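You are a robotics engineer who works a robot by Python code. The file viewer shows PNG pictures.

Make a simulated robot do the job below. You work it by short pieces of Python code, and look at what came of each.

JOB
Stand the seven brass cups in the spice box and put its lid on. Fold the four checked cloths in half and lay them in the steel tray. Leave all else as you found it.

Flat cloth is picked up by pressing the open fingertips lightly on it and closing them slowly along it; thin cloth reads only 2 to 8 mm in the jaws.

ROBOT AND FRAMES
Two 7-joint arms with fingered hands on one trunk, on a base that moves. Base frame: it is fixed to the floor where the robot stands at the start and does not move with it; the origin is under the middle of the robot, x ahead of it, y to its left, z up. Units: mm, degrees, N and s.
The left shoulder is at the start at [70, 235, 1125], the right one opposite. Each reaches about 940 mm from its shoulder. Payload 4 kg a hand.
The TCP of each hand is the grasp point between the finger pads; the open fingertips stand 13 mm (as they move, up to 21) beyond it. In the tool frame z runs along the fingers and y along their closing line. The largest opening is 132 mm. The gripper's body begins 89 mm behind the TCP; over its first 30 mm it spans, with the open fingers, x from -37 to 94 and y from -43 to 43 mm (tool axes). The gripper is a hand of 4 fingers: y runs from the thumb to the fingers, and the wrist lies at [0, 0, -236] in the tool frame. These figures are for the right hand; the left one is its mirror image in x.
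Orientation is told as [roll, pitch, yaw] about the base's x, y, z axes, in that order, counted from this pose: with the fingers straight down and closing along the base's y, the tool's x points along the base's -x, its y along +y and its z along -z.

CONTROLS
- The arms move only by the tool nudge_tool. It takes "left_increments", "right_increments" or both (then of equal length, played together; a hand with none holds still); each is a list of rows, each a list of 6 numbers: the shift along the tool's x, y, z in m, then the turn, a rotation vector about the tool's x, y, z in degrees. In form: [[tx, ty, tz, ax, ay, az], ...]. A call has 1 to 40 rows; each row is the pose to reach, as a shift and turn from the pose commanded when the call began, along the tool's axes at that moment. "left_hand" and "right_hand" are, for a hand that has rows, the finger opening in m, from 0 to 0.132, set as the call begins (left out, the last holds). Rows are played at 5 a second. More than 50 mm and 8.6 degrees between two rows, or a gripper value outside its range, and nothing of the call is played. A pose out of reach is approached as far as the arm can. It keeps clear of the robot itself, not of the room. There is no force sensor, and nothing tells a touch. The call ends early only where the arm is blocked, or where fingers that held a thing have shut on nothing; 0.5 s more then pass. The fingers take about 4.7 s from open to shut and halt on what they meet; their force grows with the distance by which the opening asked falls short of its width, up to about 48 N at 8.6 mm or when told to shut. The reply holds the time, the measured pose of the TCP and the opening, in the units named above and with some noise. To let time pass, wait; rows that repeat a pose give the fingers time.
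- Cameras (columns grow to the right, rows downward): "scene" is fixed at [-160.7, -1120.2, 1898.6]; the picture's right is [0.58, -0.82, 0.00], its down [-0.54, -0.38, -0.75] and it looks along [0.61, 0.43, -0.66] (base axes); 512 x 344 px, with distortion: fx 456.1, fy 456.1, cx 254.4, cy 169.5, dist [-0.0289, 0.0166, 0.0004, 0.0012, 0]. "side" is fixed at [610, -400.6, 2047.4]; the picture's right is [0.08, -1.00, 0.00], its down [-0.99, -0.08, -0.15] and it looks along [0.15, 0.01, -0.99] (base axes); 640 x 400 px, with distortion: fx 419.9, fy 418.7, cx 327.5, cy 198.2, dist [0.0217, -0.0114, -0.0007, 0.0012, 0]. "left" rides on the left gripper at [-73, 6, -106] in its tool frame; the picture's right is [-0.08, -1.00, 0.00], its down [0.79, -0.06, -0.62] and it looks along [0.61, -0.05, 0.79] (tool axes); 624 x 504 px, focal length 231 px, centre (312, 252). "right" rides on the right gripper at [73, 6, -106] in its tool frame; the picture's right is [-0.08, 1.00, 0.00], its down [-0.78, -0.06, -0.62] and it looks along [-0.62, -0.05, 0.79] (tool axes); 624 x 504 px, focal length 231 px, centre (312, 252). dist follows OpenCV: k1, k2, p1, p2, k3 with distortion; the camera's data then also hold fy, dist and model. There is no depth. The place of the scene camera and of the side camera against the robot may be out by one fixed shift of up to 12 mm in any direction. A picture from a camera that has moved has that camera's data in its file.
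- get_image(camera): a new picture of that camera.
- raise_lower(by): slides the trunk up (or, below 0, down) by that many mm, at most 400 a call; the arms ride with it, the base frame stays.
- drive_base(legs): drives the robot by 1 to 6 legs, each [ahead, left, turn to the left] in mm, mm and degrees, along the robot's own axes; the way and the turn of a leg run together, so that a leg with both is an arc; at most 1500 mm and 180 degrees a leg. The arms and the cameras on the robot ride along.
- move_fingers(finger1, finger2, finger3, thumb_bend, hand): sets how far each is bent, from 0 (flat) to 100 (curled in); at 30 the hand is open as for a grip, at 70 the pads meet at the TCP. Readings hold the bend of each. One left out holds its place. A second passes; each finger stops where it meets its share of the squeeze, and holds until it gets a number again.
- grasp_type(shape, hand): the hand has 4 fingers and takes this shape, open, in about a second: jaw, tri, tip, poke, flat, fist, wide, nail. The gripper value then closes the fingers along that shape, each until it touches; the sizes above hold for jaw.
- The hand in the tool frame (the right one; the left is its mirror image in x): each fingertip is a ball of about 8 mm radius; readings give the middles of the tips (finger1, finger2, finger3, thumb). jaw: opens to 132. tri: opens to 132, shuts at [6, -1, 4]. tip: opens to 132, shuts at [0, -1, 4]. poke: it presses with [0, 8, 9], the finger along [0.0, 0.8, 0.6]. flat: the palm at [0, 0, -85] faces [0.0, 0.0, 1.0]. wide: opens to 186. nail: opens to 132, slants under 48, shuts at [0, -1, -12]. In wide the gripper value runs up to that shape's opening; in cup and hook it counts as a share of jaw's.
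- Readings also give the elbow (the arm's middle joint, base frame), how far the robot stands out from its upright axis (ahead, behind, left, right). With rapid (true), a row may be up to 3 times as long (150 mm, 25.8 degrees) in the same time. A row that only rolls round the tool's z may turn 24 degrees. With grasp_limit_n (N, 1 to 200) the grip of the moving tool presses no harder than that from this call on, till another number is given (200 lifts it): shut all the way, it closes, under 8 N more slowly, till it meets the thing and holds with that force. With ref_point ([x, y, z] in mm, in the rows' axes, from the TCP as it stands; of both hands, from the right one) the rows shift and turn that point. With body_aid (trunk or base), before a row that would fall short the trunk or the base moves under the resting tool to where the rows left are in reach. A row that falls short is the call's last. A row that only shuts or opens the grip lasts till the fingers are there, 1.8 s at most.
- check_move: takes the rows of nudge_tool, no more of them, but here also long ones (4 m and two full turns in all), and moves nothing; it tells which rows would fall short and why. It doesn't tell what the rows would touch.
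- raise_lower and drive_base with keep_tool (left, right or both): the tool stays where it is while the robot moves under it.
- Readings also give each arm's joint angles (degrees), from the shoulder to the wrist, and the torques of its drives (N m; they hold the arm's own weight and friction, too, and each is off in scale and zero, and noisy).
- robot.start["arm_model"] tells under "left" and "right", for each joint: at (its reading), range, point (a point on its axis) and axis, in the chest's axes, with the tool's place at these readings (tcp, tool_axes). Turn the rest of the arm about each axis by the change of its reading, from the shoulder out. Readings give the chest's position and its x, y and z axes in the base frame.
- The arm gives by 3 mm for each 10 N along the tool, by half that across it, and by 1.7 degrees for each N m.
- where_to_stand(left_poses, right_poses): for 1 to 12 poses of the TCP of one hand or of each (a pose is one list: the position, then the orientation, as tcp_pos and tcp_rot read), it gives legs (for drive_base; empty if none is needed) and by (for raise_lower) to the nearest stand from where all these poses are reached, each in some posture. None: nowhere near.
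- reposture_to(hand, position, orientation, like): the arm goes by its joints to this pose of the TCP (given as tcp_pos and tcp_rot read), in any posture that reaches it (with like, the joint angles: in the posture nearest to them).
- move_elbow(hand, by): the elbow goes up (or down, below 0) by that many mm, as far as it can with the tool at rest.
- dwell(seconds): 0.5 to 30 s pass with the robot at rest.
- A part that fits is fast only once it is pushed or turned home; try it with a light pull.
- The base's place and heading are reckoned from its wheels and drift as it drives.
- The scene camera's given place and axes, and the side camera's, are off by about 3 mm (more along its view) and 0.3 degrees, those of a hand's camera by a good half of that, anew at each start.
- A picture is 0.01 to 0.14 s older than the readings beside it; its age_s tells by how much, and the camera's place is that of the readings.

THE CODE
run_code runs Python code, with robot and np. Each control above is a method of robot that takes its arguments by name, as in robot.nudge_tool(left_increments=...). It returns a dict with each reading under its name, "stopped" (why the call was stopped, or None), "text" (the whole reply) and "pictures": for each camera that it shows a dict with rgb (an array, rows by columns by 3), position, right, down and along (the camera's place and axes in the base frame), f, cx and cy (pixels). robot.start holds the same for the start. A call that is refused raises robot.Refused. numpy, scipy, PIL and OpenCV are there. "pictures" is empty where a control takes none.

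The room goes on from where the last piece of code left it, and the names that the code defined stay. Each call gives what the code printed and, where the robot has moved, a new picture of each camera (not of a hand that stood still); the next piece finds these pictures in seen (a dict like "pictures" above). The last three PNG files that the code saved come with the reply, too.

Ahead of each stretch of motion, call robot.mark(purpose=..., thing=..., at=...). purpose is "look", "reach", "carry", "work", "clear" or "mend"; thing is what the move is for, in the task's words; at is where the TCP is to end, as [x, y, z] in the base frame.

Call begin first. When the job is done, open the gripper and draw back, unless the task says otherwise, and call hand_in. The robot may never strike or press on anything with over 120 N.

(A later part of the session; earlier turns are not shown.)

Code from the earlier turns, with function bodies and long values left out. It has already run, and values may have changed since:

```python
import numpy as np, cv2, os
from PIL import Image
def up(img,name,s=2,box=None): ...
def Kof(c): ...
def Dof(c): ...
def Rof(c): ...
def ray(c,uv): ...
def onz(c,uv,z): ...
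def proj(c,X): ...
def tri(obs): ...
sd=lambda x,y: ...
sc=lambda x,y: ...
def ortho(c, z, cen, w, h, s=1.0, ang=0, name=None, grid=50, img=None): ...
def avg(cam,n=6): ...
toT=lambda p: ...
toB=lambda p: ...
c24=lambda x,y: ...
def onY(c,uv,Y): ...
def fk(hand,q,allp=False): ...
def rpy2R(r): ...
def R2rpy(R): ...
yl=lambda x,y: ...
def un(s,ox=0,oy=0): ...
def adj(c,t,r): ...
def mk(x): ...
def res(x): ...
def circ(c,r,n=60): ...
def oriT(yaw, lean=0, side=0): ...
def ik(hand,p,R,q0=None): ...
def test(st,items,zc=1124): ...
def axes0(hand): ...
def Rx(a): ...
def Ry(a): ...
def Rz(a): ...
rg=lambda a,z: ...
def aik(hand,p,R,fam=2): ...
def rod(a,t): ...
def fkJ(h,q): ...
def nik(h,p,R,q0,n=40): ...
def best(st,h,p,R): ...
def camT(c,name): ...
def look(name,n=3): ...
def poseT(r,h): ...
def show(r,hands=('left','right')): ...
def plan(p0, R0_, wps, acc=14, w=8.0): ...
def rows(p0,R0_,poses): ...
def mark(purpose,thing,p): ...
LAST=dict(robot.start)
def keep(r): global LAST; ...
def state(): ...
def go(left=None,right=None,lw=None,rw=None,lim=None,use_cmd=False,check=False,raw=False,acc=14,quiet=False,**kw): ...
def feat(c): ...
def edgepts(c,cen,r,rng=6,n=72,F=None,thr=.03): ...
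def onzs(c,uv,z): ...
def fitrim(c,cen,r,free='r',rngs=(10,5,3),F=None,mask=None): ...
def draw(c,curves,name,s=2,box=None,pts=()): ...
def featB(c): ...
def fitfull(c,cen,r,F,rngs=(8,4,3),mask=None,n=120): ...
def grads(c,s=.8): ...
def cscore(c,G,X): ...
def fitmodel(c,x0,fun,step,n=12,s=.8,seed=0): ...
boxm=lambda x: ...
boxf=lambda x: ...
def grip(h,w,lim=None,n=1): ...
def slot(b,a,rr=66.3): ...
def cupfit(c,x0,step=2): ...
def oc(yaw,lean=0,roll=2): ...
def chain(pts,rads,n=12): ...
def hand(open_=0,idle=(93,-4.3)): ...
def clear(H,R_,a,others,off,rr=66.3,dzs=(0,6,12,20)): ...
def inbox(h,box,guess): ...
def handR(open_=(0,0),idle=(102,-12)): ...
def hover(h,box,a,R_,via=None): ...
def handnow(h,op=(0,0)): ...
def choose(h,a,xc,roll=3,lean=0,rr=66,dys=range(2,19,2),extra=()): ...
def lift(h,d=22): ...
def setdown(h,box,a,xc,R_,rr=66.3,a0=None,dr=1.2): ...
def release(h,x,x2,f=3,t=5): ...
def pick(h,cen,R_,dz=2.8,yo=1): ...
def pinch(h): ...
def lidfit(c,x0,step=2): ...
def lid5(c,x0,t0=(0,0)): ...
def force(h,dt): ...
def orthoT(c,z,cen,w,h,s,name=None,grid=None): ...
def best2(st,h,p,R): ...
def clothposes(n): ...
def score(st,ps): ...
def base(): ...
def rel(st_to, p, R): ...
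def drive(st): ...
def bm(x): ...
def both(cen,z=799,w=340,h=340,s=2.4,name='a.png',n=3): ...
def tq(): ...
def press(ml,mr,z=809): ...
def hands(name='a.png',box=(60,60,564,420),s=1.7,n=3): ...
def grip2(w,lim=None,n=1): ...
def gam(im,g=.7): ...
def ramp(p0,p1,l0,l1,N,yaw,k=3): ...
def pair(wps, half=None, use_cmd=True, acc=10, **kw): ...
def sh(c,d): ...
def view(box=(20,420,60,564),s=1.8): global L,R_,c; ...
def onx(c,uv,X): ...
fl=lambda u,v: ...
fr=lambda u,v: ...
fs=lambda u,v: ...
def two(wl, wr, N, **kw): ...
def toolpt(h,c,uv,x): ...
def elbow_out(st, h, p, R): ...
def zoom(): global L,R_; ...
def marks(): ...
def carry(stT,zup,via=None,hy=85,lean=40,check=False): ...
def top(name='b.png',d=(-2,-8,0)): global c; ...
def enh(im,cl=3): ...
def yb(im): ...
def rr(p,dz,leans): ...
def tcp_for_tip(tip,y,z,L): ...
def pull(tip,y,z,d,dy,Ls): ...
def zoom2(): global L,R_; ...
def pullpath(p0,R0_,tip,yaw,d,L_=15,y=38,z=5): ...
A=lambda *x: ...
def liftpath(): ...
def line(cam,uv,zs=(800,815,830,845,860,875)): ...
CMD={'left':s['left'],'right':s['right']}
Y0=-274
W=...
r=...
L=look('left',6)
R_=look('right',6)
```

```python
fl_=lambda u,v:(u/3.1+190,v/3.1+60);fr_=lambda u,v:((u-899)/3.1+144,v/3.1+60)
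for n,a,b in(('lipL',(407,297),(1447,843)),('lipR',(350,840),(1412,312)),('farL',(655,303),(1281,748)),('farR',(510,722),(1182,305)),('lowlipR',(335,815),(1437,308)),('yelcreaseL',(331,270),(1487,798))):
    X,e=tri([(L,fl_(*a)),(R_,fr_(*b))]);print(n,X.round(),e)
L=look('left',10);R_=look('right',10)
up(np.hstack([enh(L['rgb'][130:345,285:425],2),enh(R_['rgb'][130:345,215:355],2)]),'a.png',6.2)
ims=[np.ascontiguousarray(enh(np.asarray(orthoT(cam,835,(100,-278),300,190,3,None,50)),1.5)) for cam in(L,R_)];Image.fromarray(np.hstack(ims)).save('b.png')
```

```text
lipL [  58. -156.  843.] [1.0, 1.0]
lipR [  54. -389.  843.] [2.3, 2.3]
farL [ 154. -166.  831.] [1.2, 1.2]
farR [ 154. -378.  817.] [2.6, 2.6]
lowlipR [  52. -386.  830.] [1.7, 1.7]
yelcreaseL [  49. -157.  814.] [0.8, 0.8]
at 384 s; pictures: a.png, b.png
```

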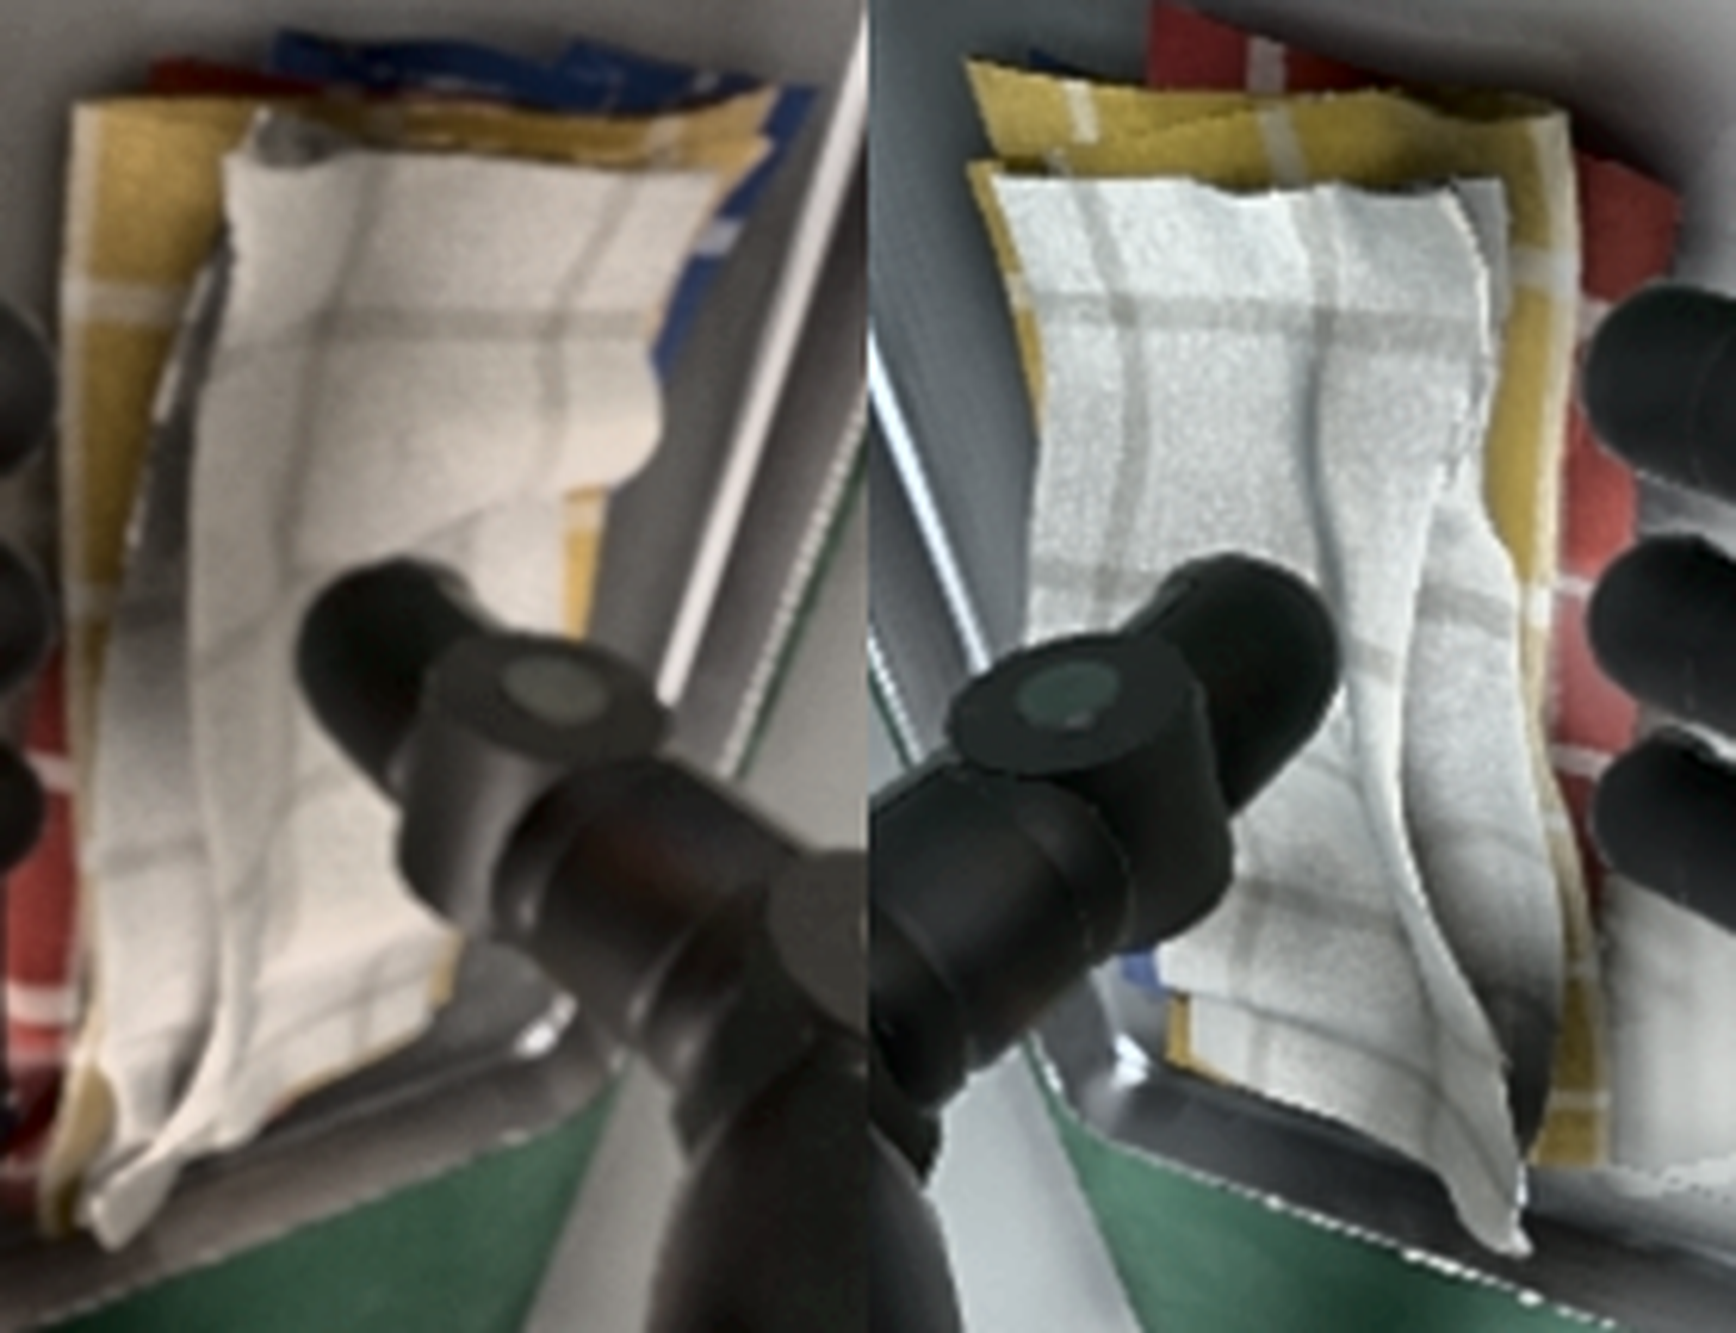

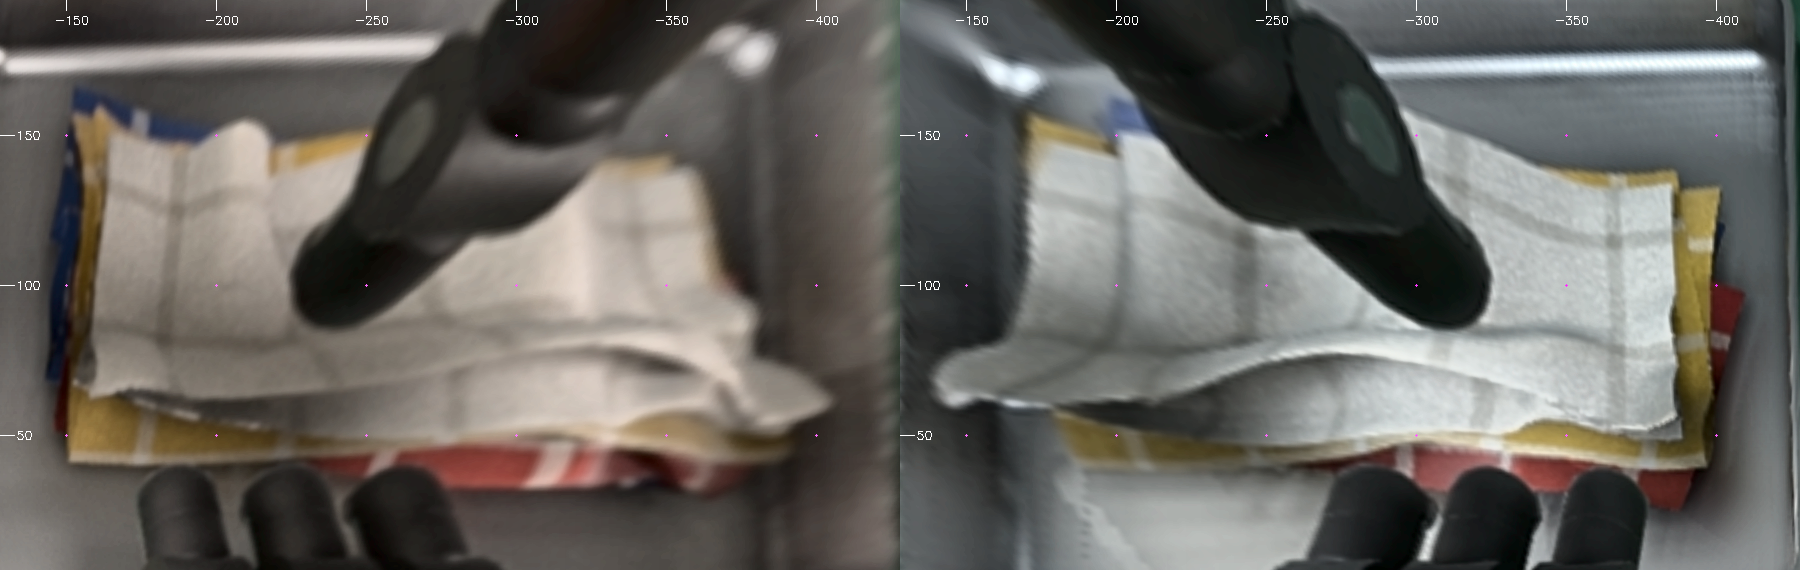

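```python
fl_=lambda u,v:(u/6.2+285,v/6.2+130);fr_=lambda u,v:((u-868)/6.2+215,v/6.2+130)
for n,a,b in(('ruck hem',(655,450),(1163,985)),('line1 x line+102',(563,322),(1253,1025)),('farL',(720,175),(1195,1062)),('lip x mid line',(203,835),(1400,690)),('lip x mid line b',(203,835),(1403,800)),('lowlip x mid',(95,860),(1538,870)),('lowlip x 4',(95,1010),(1512,612)),('4th x +102',(345,975),(1115,580))):
    X,e=tri([(L,fl_(*a)),(R_,fr_(*b))]);print(n,X.round(),e)
ims=[]
for z in(835,852):
    ims.append(np.hstack([np.ascontiguousarray(enh(np.asarray(orthoT(cam,z,(100,-278),300,150,3,None,50)),2.5)) for cam in(L,R_)]))
Image.fromarray(np.vstack(ims)).save('b.png')
```

```text
ruck hem [ 145. -208.  842.] [2.1, 2.1]
line1 x line+102 [ 131. -189.  830.] [0.6, 0.6]
farL [ 153. -166.  831.] [1.6, 1.6]
lip x mid line [  81. -292.  822.] [0.8, 0.8]
lip x mid line b [  74. -279.  836.] [1.8, 1.8]
lowlip x mid [  48. -273.  840.] [0.2, 0.2]
lowlip x 4 [  53. -321.  833.] [0.4, 0.4]
4th x +102 [ 112. -325.  845.] [6.4, 6.4]
at 384 s; pictures: b.png
```

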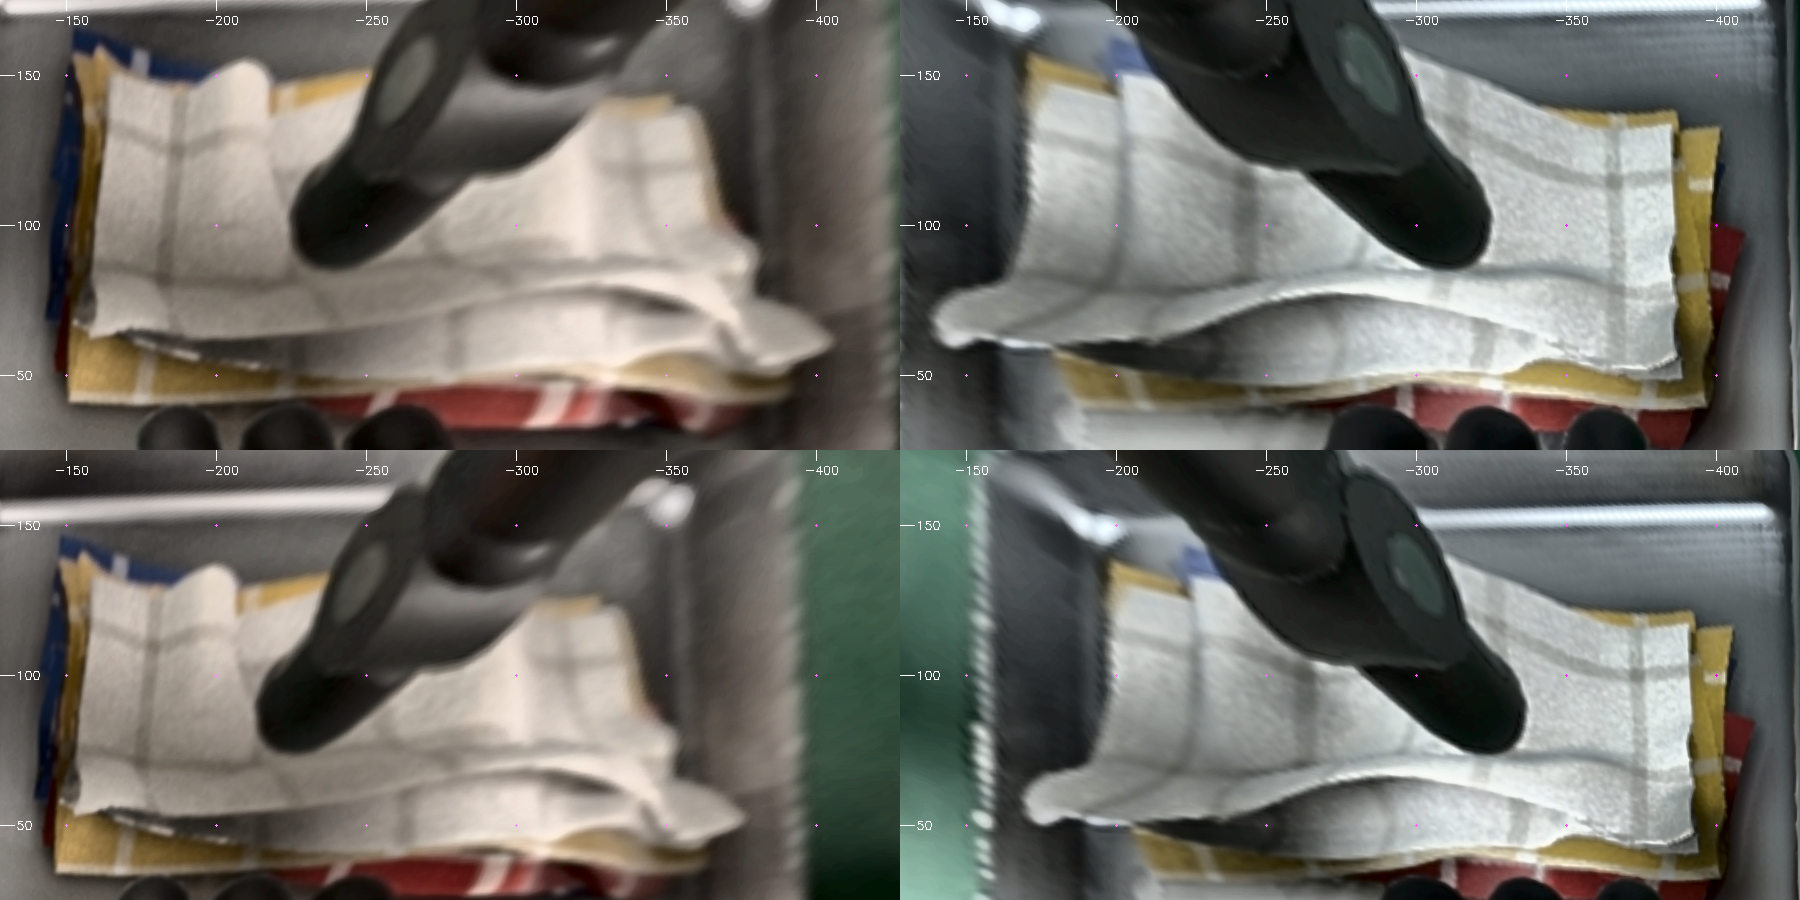

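```python
mark('clear','white checked cloth',[-10,60,970])
r=go(left=[([5,-130,950],None,25,30),([-10,60,970],oriT(85,15),34)],use_cmd=True,lw=60)
c=look('side',10);o=np.asarray(orthoT(sh(c,[-2,-8,0]),835,(115,-287),350,260,4,None,25));Image.fromarray(enh(gam(o,.7),1.5)).save('b.png')
```

```text
rows 11
t 387.2 stopped None chest [366.4, -680.9, 1359.8]
left [-10.8  60.1 970.8] [-15.   -1.4  85. ] w 58.7 q [ 101.   55. -122.  127.  -67.  -23.   -9.] el [ -97.  320. 1388.]
at 387 s; pictures: scene, left, side, b.png
```

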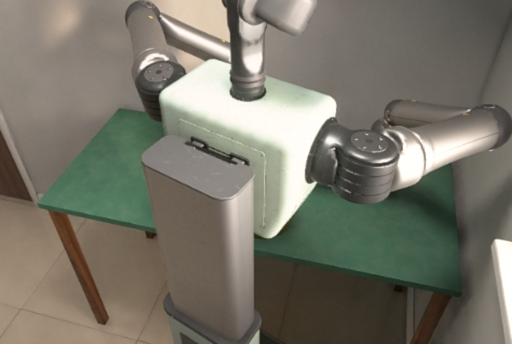

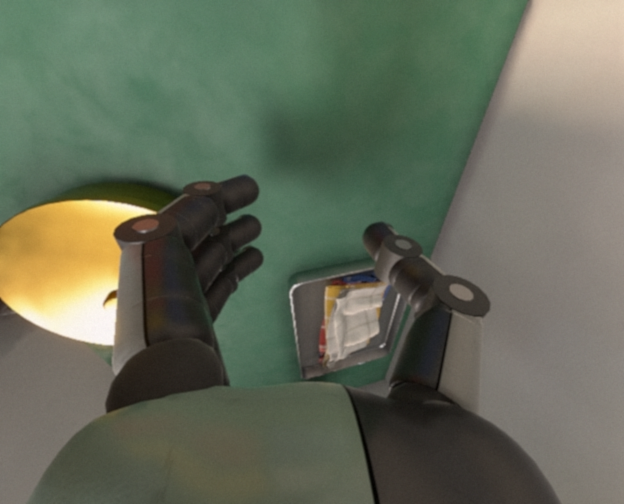

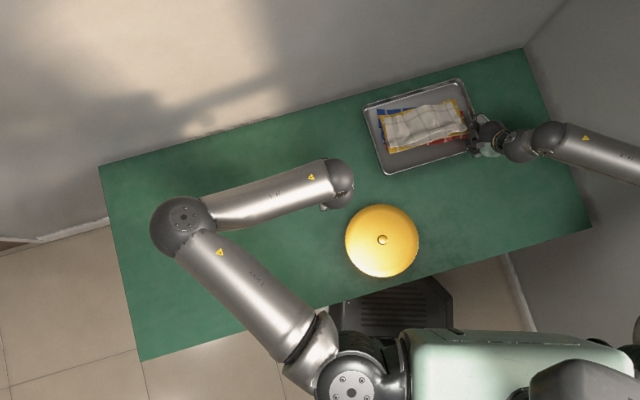

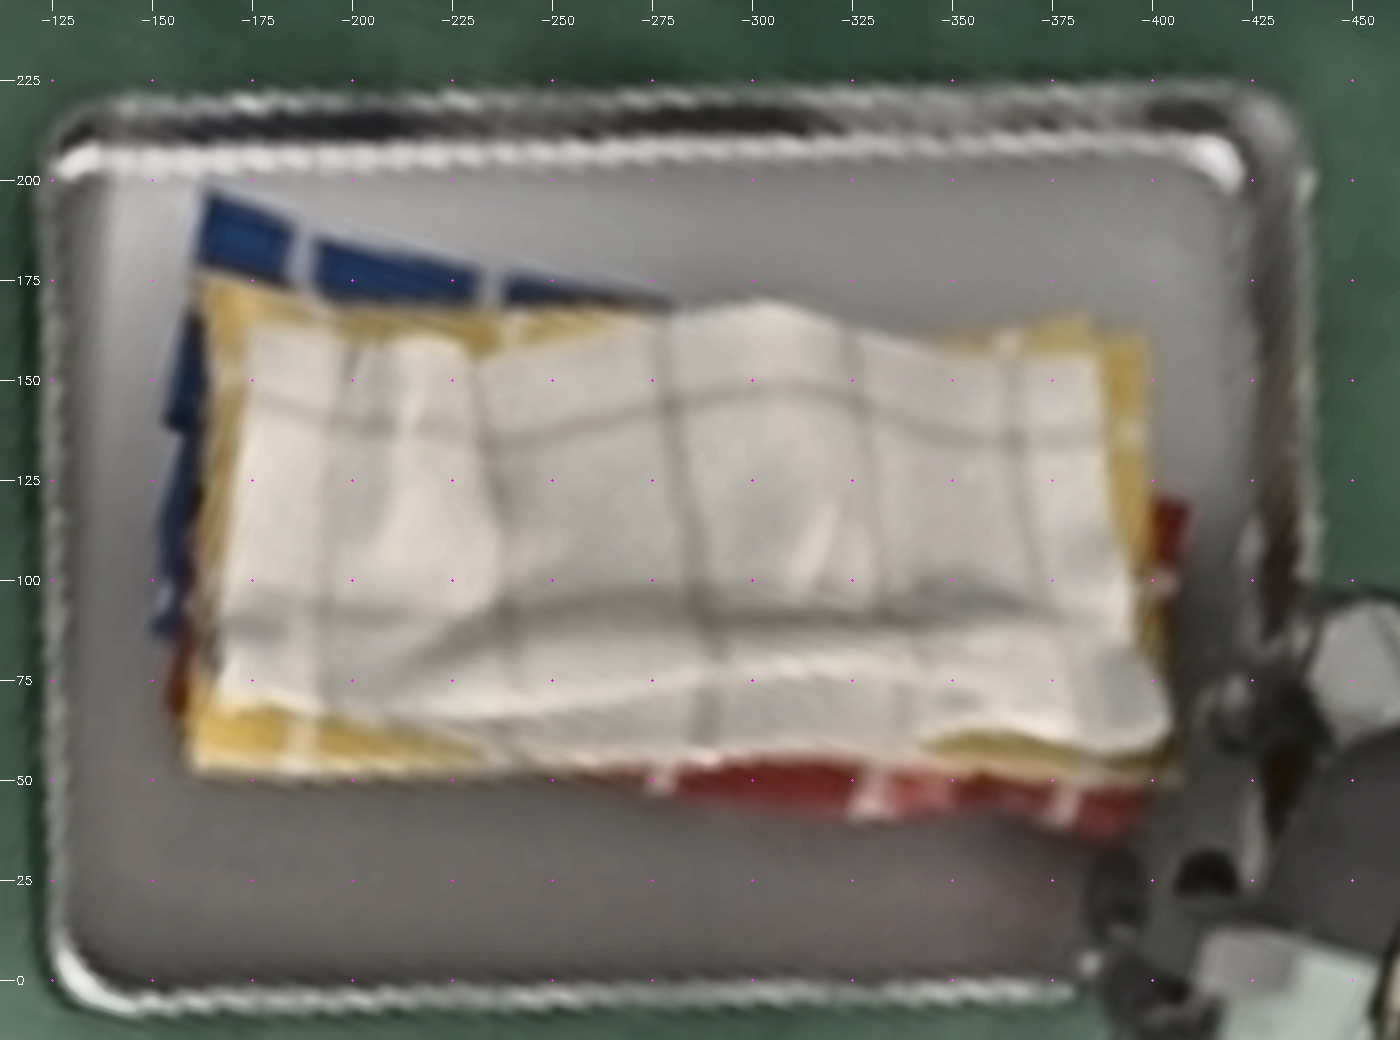

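```python
mark('work','white checked cloth',[60,-297,863])
R15=oriT(90,16);f=A(0,19,5);T=lambda *q:A(*q)-R15@f
W=[(T(105,-250,895),R15,30,25),(T(132,-213,858),None,18,5),(T(132,-199,837.5),None,6,0),(T(130,-199,856),None,10,8),(T(112,-285,872),None,22,14),(T(106,-297,855),None,10,5),(T(80,-297,853),None,9,3),(T(44,-297,852),None,9,5),(T(25,-297,905),oriT(90,20),22)]
r=go(right=W,use_cmd=True,check=True)
ps=plan(*CMD['right'],W,14);print(np.array([p+Rq@f for p,Rq in ps]).round())
```

```text
34 every row is in reach
right fingertips at the last pose, as now bent (base frame): [[967.0, -721.0, 903.0], [958.0, -700.0, 904.0], [950.0, -678.0, 904.0], [993.0, -687.0, 920.0]]
[[   9. -365.  898.]
 [  22. -349.  897.]
 [  41. -326.  897.]
 [  60. -304.  896.]
 [  79. -281.  896.]
 [  95. -261.  895.]
 [ 106. -248.  890.]
 [ 116. -236.  881.]
 [ 124. -224.  869.]
 [ 130. -215.  860.]
 [ 132. -211.  855.]
 [ 132. -208.  851.]
 [ 132. -205.  846.]
 [ 132. -201.  841.]
 [ 132. -199.  840.]
 [ 131. -199.  850.]
 [ 129. -205.  857.]
 [ 125. -222.  860.]
 [ 121. -243.  864.]
 [ 116. -265.  868.]
 [ 113. -279.  870.]
 [ 110. -288.  867.]
 [ 108. -294.  859.]
 [ 101. -297.  855.]
 [  92. -297.  854.]
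 [  83. -297.  853.]
 [  74. -297.  853.]
 [  65. -297.  853.]
 [  56. -297.  852.]
 [  48. -297.  852.]
 [  41. -297.  860.]
 [  34. -297.  880.]
 [  28. -297.  897.]
 [  26. -297.  904.]]
at 387 s; pictures: scene, side
```

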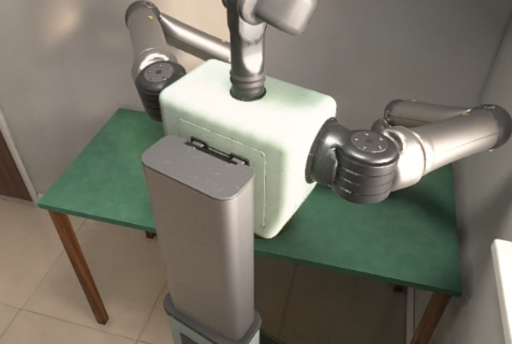

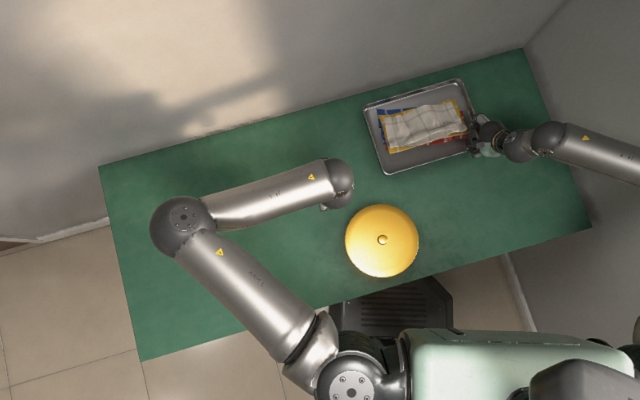

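```python
ps=ps[:14]+[(T(132,-198,837),R15),(T(132,-196,837),R15),(T(131,-197,846),R15)]+ps[16:]
r=go(right=ps,raw=True,use_cmd=True)
c=look('side',10);o=np.asarray(orthoT(sh(c,[-2,-8,0]),835,(115,-287),350,260,4,None,25));Image.fromarray(enh(gam(o,.7),1.5)).save('b.png')
L=look('left',6);R_=look('right',6)
up(enh(gam(R_['rgb'][60:400,130:470]),1.5),'a.png',3);up(enh(gam(L['rgb'][255:385,280:410]),1.5),'c.png',7)
```

```text
rows 35
t 395.1 stopped None chest [366.4, -680.4, 1358.6]
right [  41.3 -297.5  914.6] [-19.9  -0.2  89.9] w 22.8 q [  92.   16. -121.   88.  -48.  -14.  -36.] el [-226. -486. 1354.]
at 395 s; pictures: scene, right, side, b.png, a.png, c.png
```

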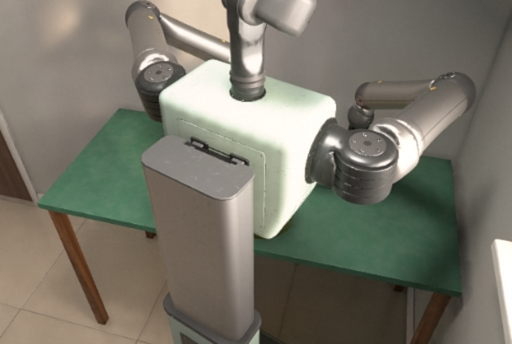

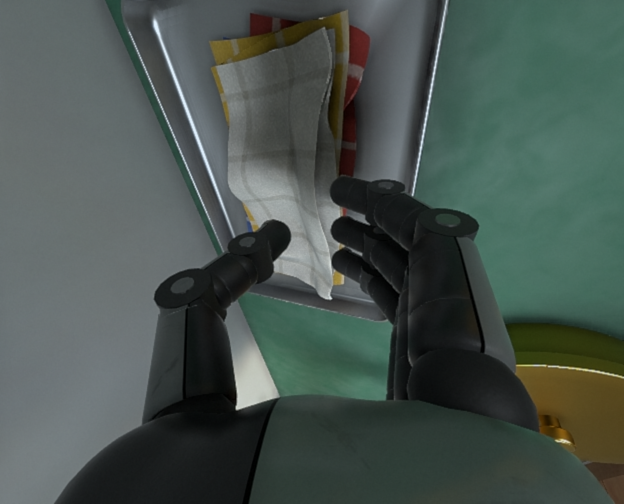

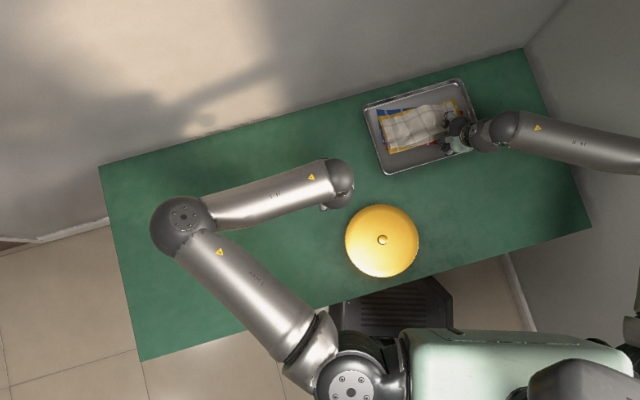

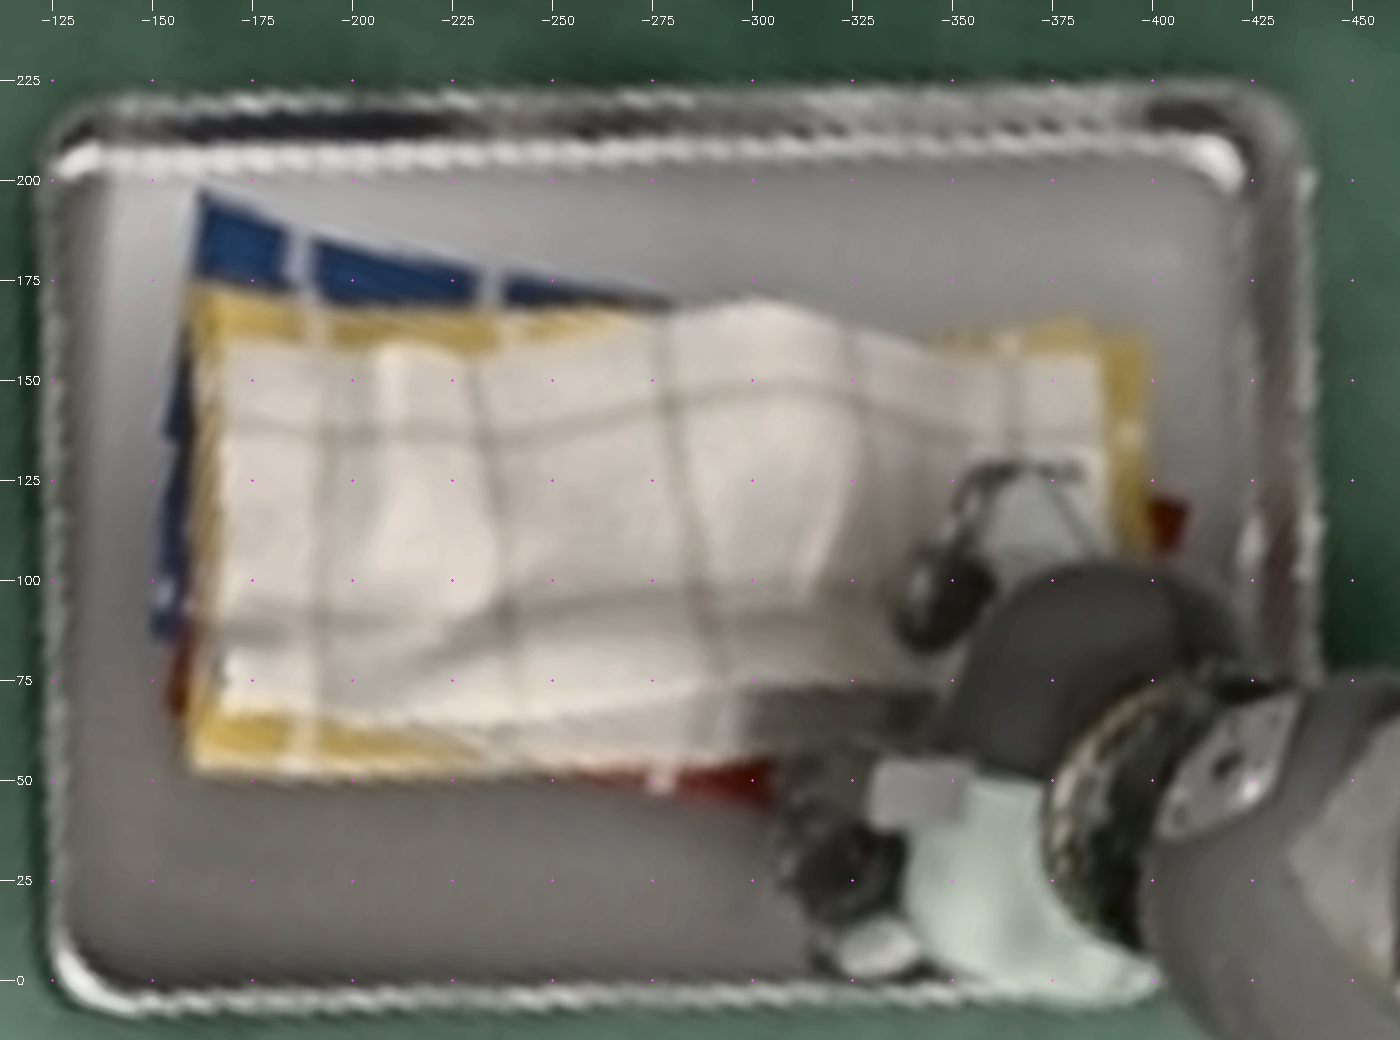

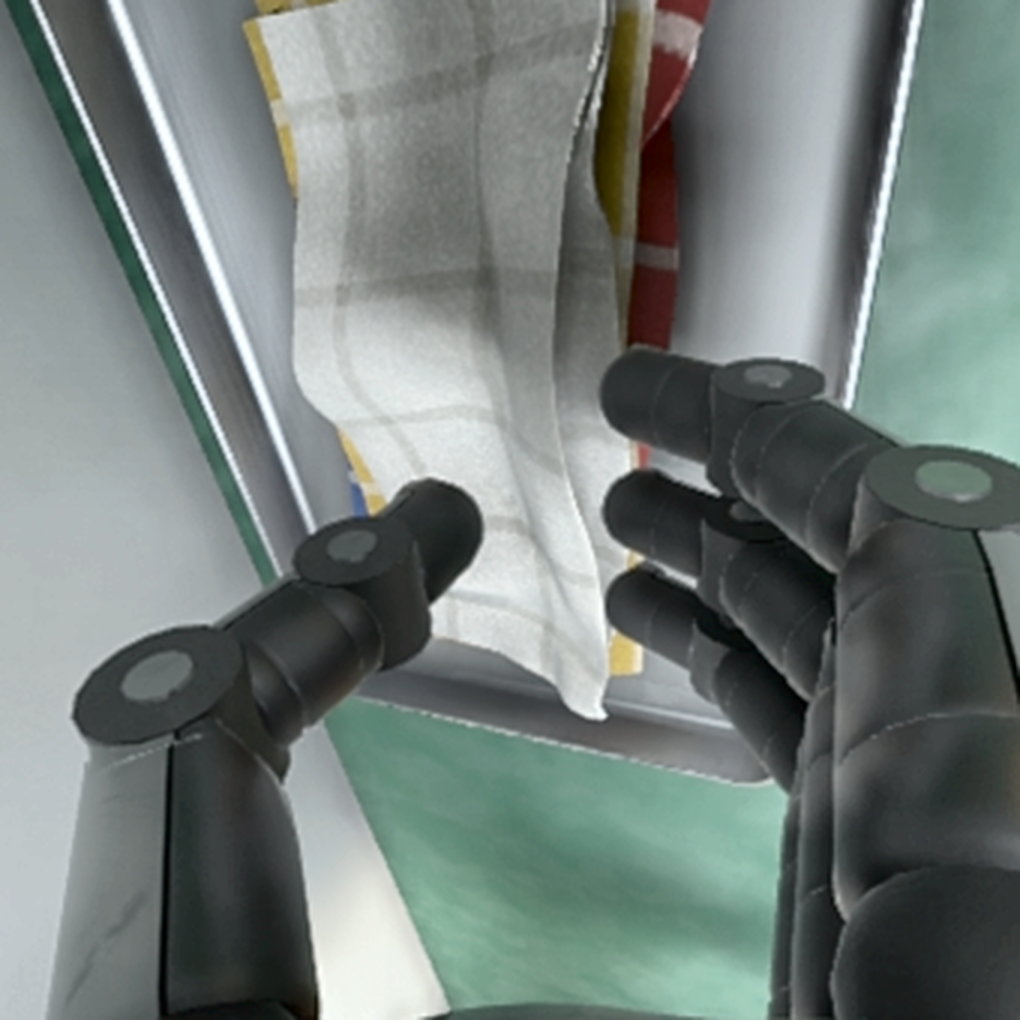

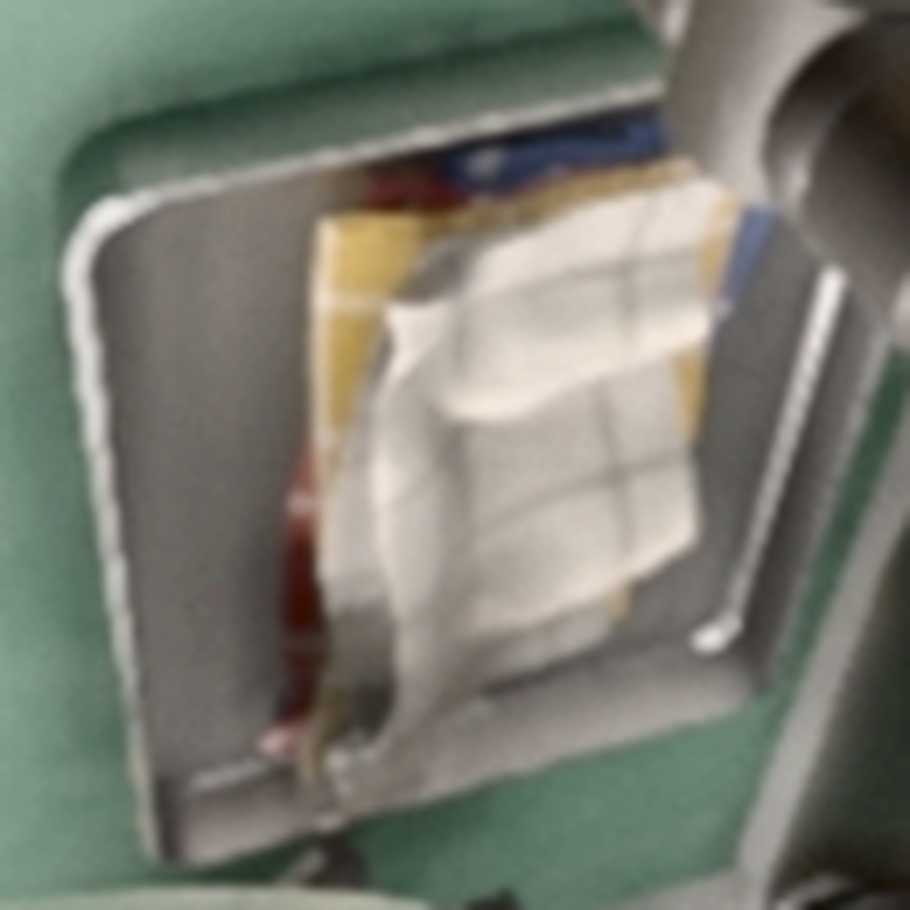

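```python
for q in([-30,-290,990],[-50,-270,990],[-20,-300,1000]):
    print(q,elbow_out((*base(),1358.6),'right',q,oriT(90,12)))
r=go(right=[([-30,-290,990],oriT(90,12),26)],use_cmd=True,check=True)
```

```text
[-30, -290, 990] (np.float64(25.3), -543, -499)
[-50, -270, 990] (np.float64(25.2), -540, -491)
[-20, -300, 1000] (np.float64(25.2), -546, -502)
6 every row is in reach
right fingertips at the last pose, as now bent (base frame): [[895.0, -741.0, 980.0], [887.0, -719.0, 981.0], [879.0, -698.0, 981.0], [923.0, -706.0, 992.0]]
at 395 s; pictures: scene, side
```

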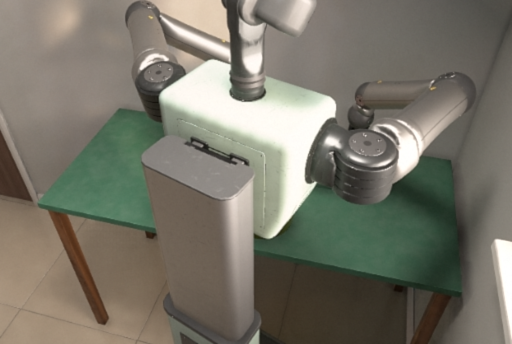

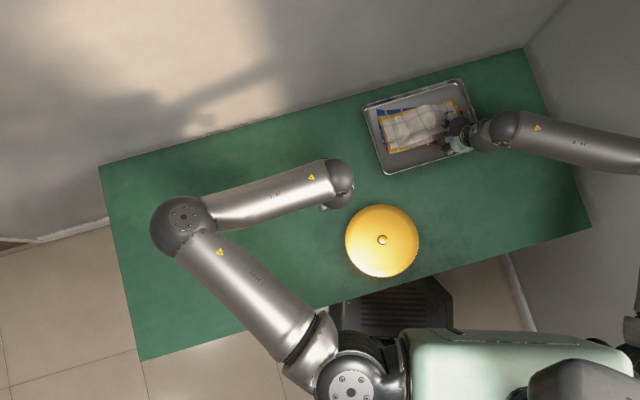

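```python
mark('clear','white checked cloth',[-50,-275,990])
r=go(right=[([-50,-275,990],oriT(90,12),26)],use_cmd=True,rw=60)
c=look('side',10);up(gam(c['rgb'][55:300,320:520],.8),'b.png',5)
L=look('left',6);R_=look('right',6)
up(np.hstack([gam(L['rgb']),gam(R_['rgb'])]),'a.png',1.5)
c0=robot.start['pictures']['side'];up(gam(c0['rgb'],.8),'c.png',2)
```

```text
rows 7
t 397.0 stopped None chest [366.4, -680.5, 1361.1]
right [ -50.7 -276.1  989.4] [-12.   -0.1  89.8] w 59.4 q [ 101.   20. -115.  107.  -62.   -8.  -22.] el [-241. -504. 1410.]
at 397 s; pictures: scene, right, side, b.png, a.png, c.png
```

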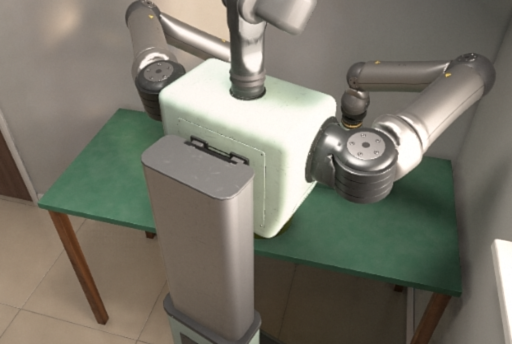

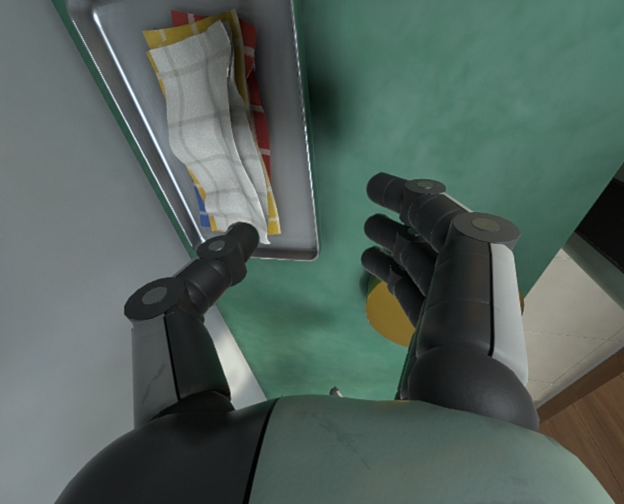

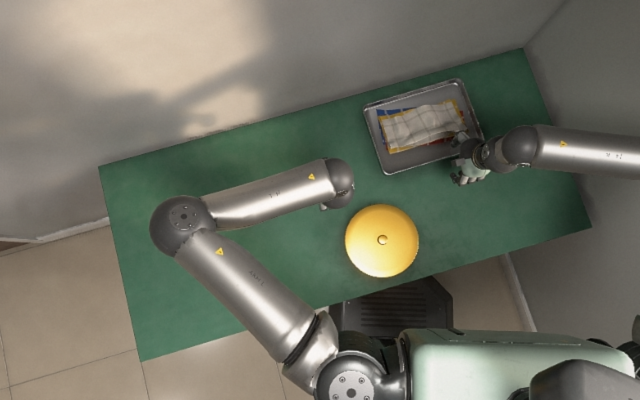

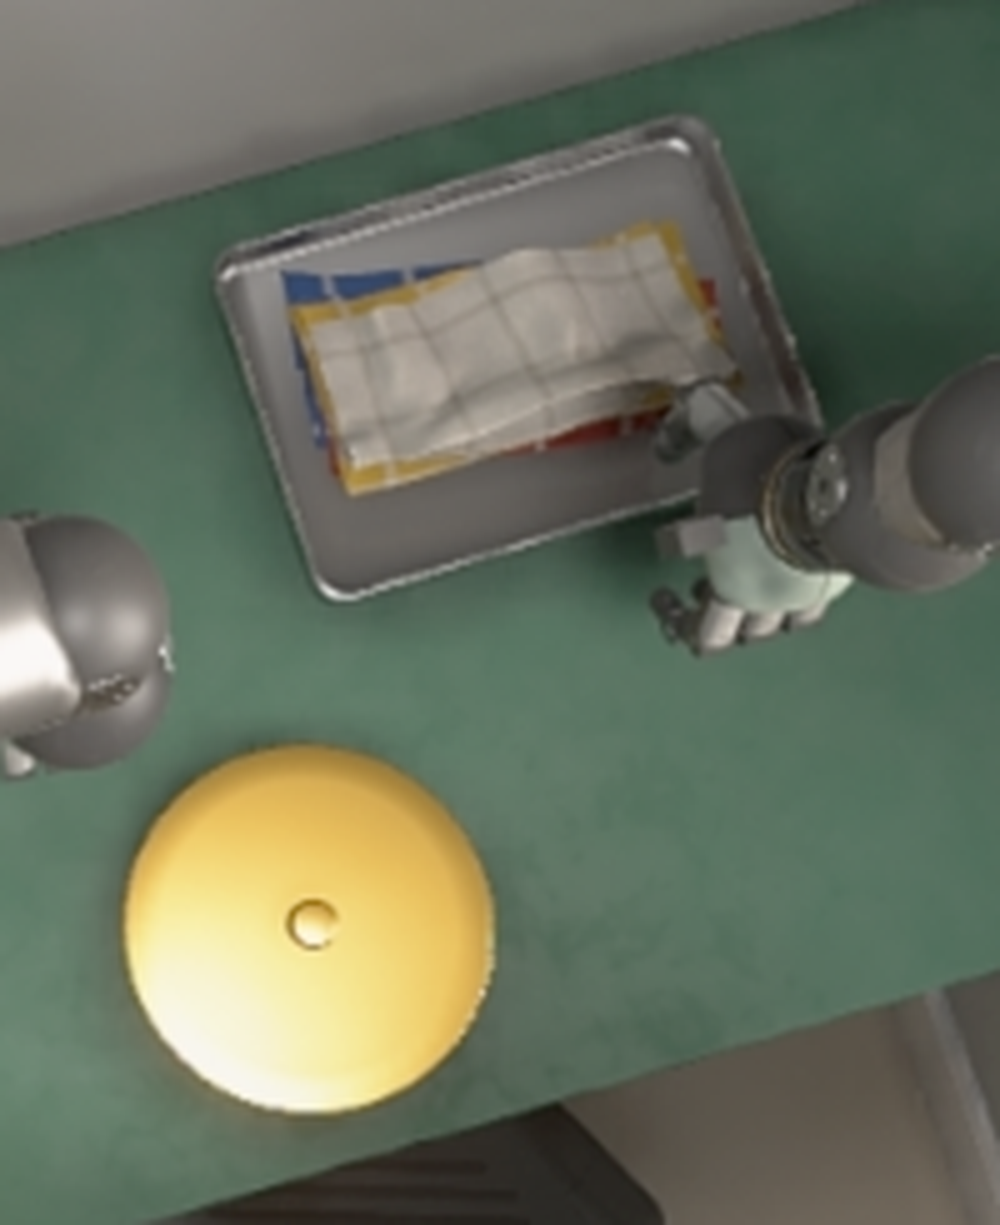

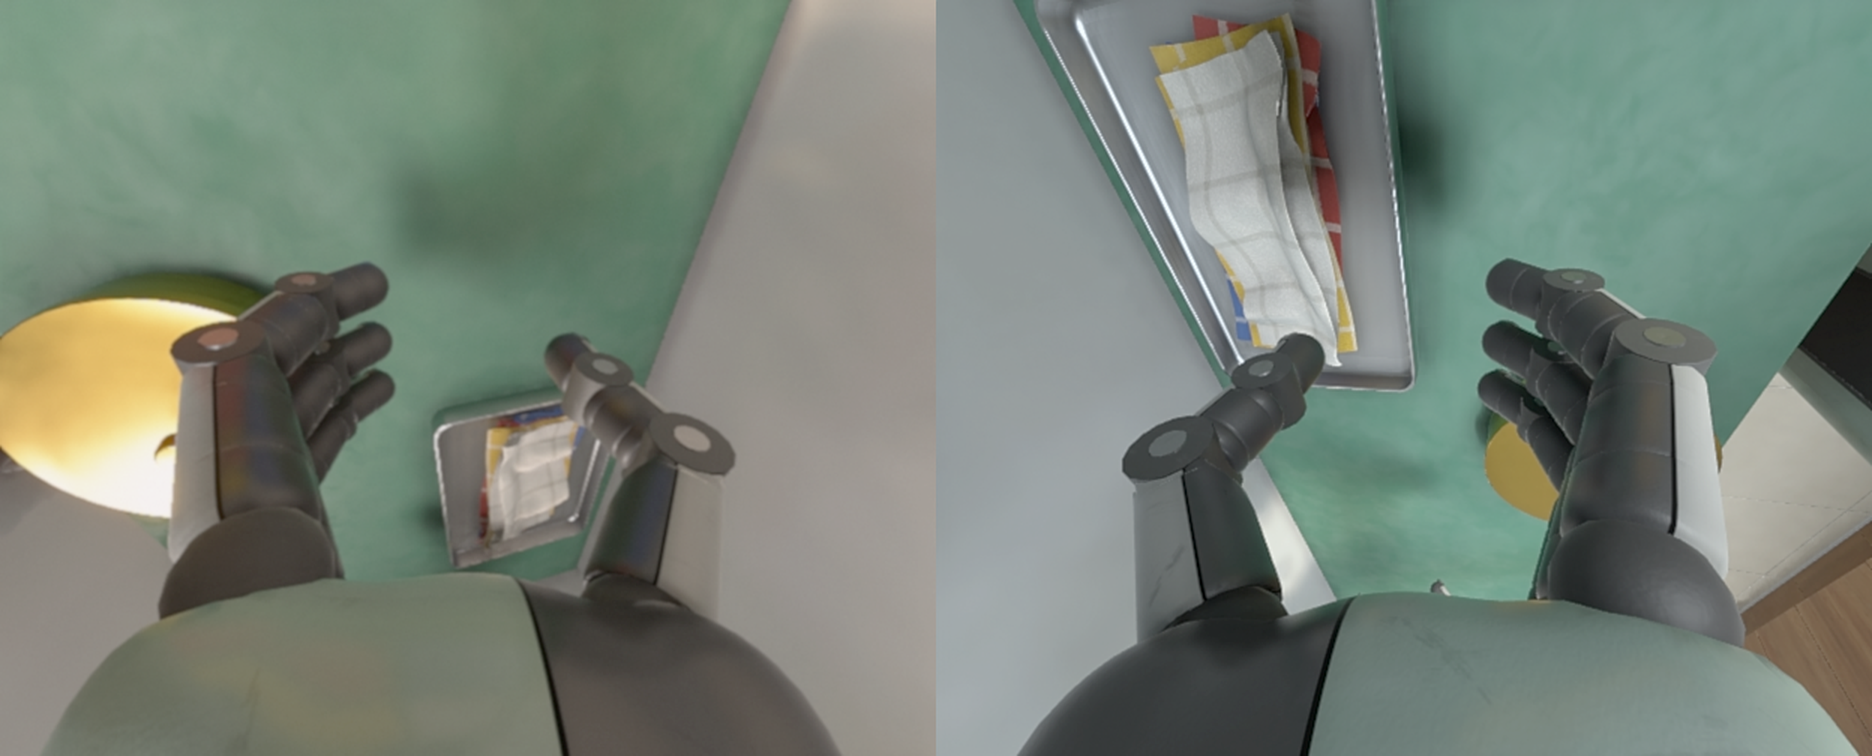

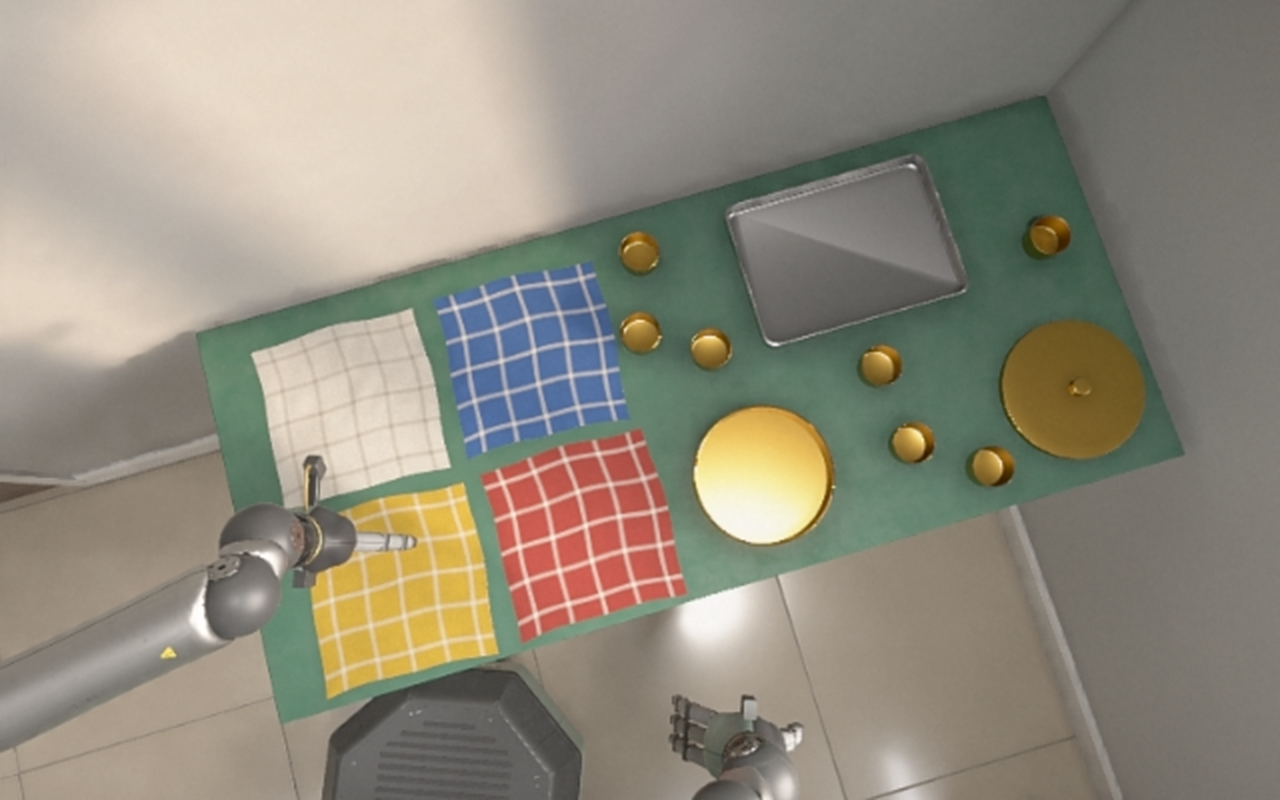

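Request:
hand_in()

```text
Handed in.
```

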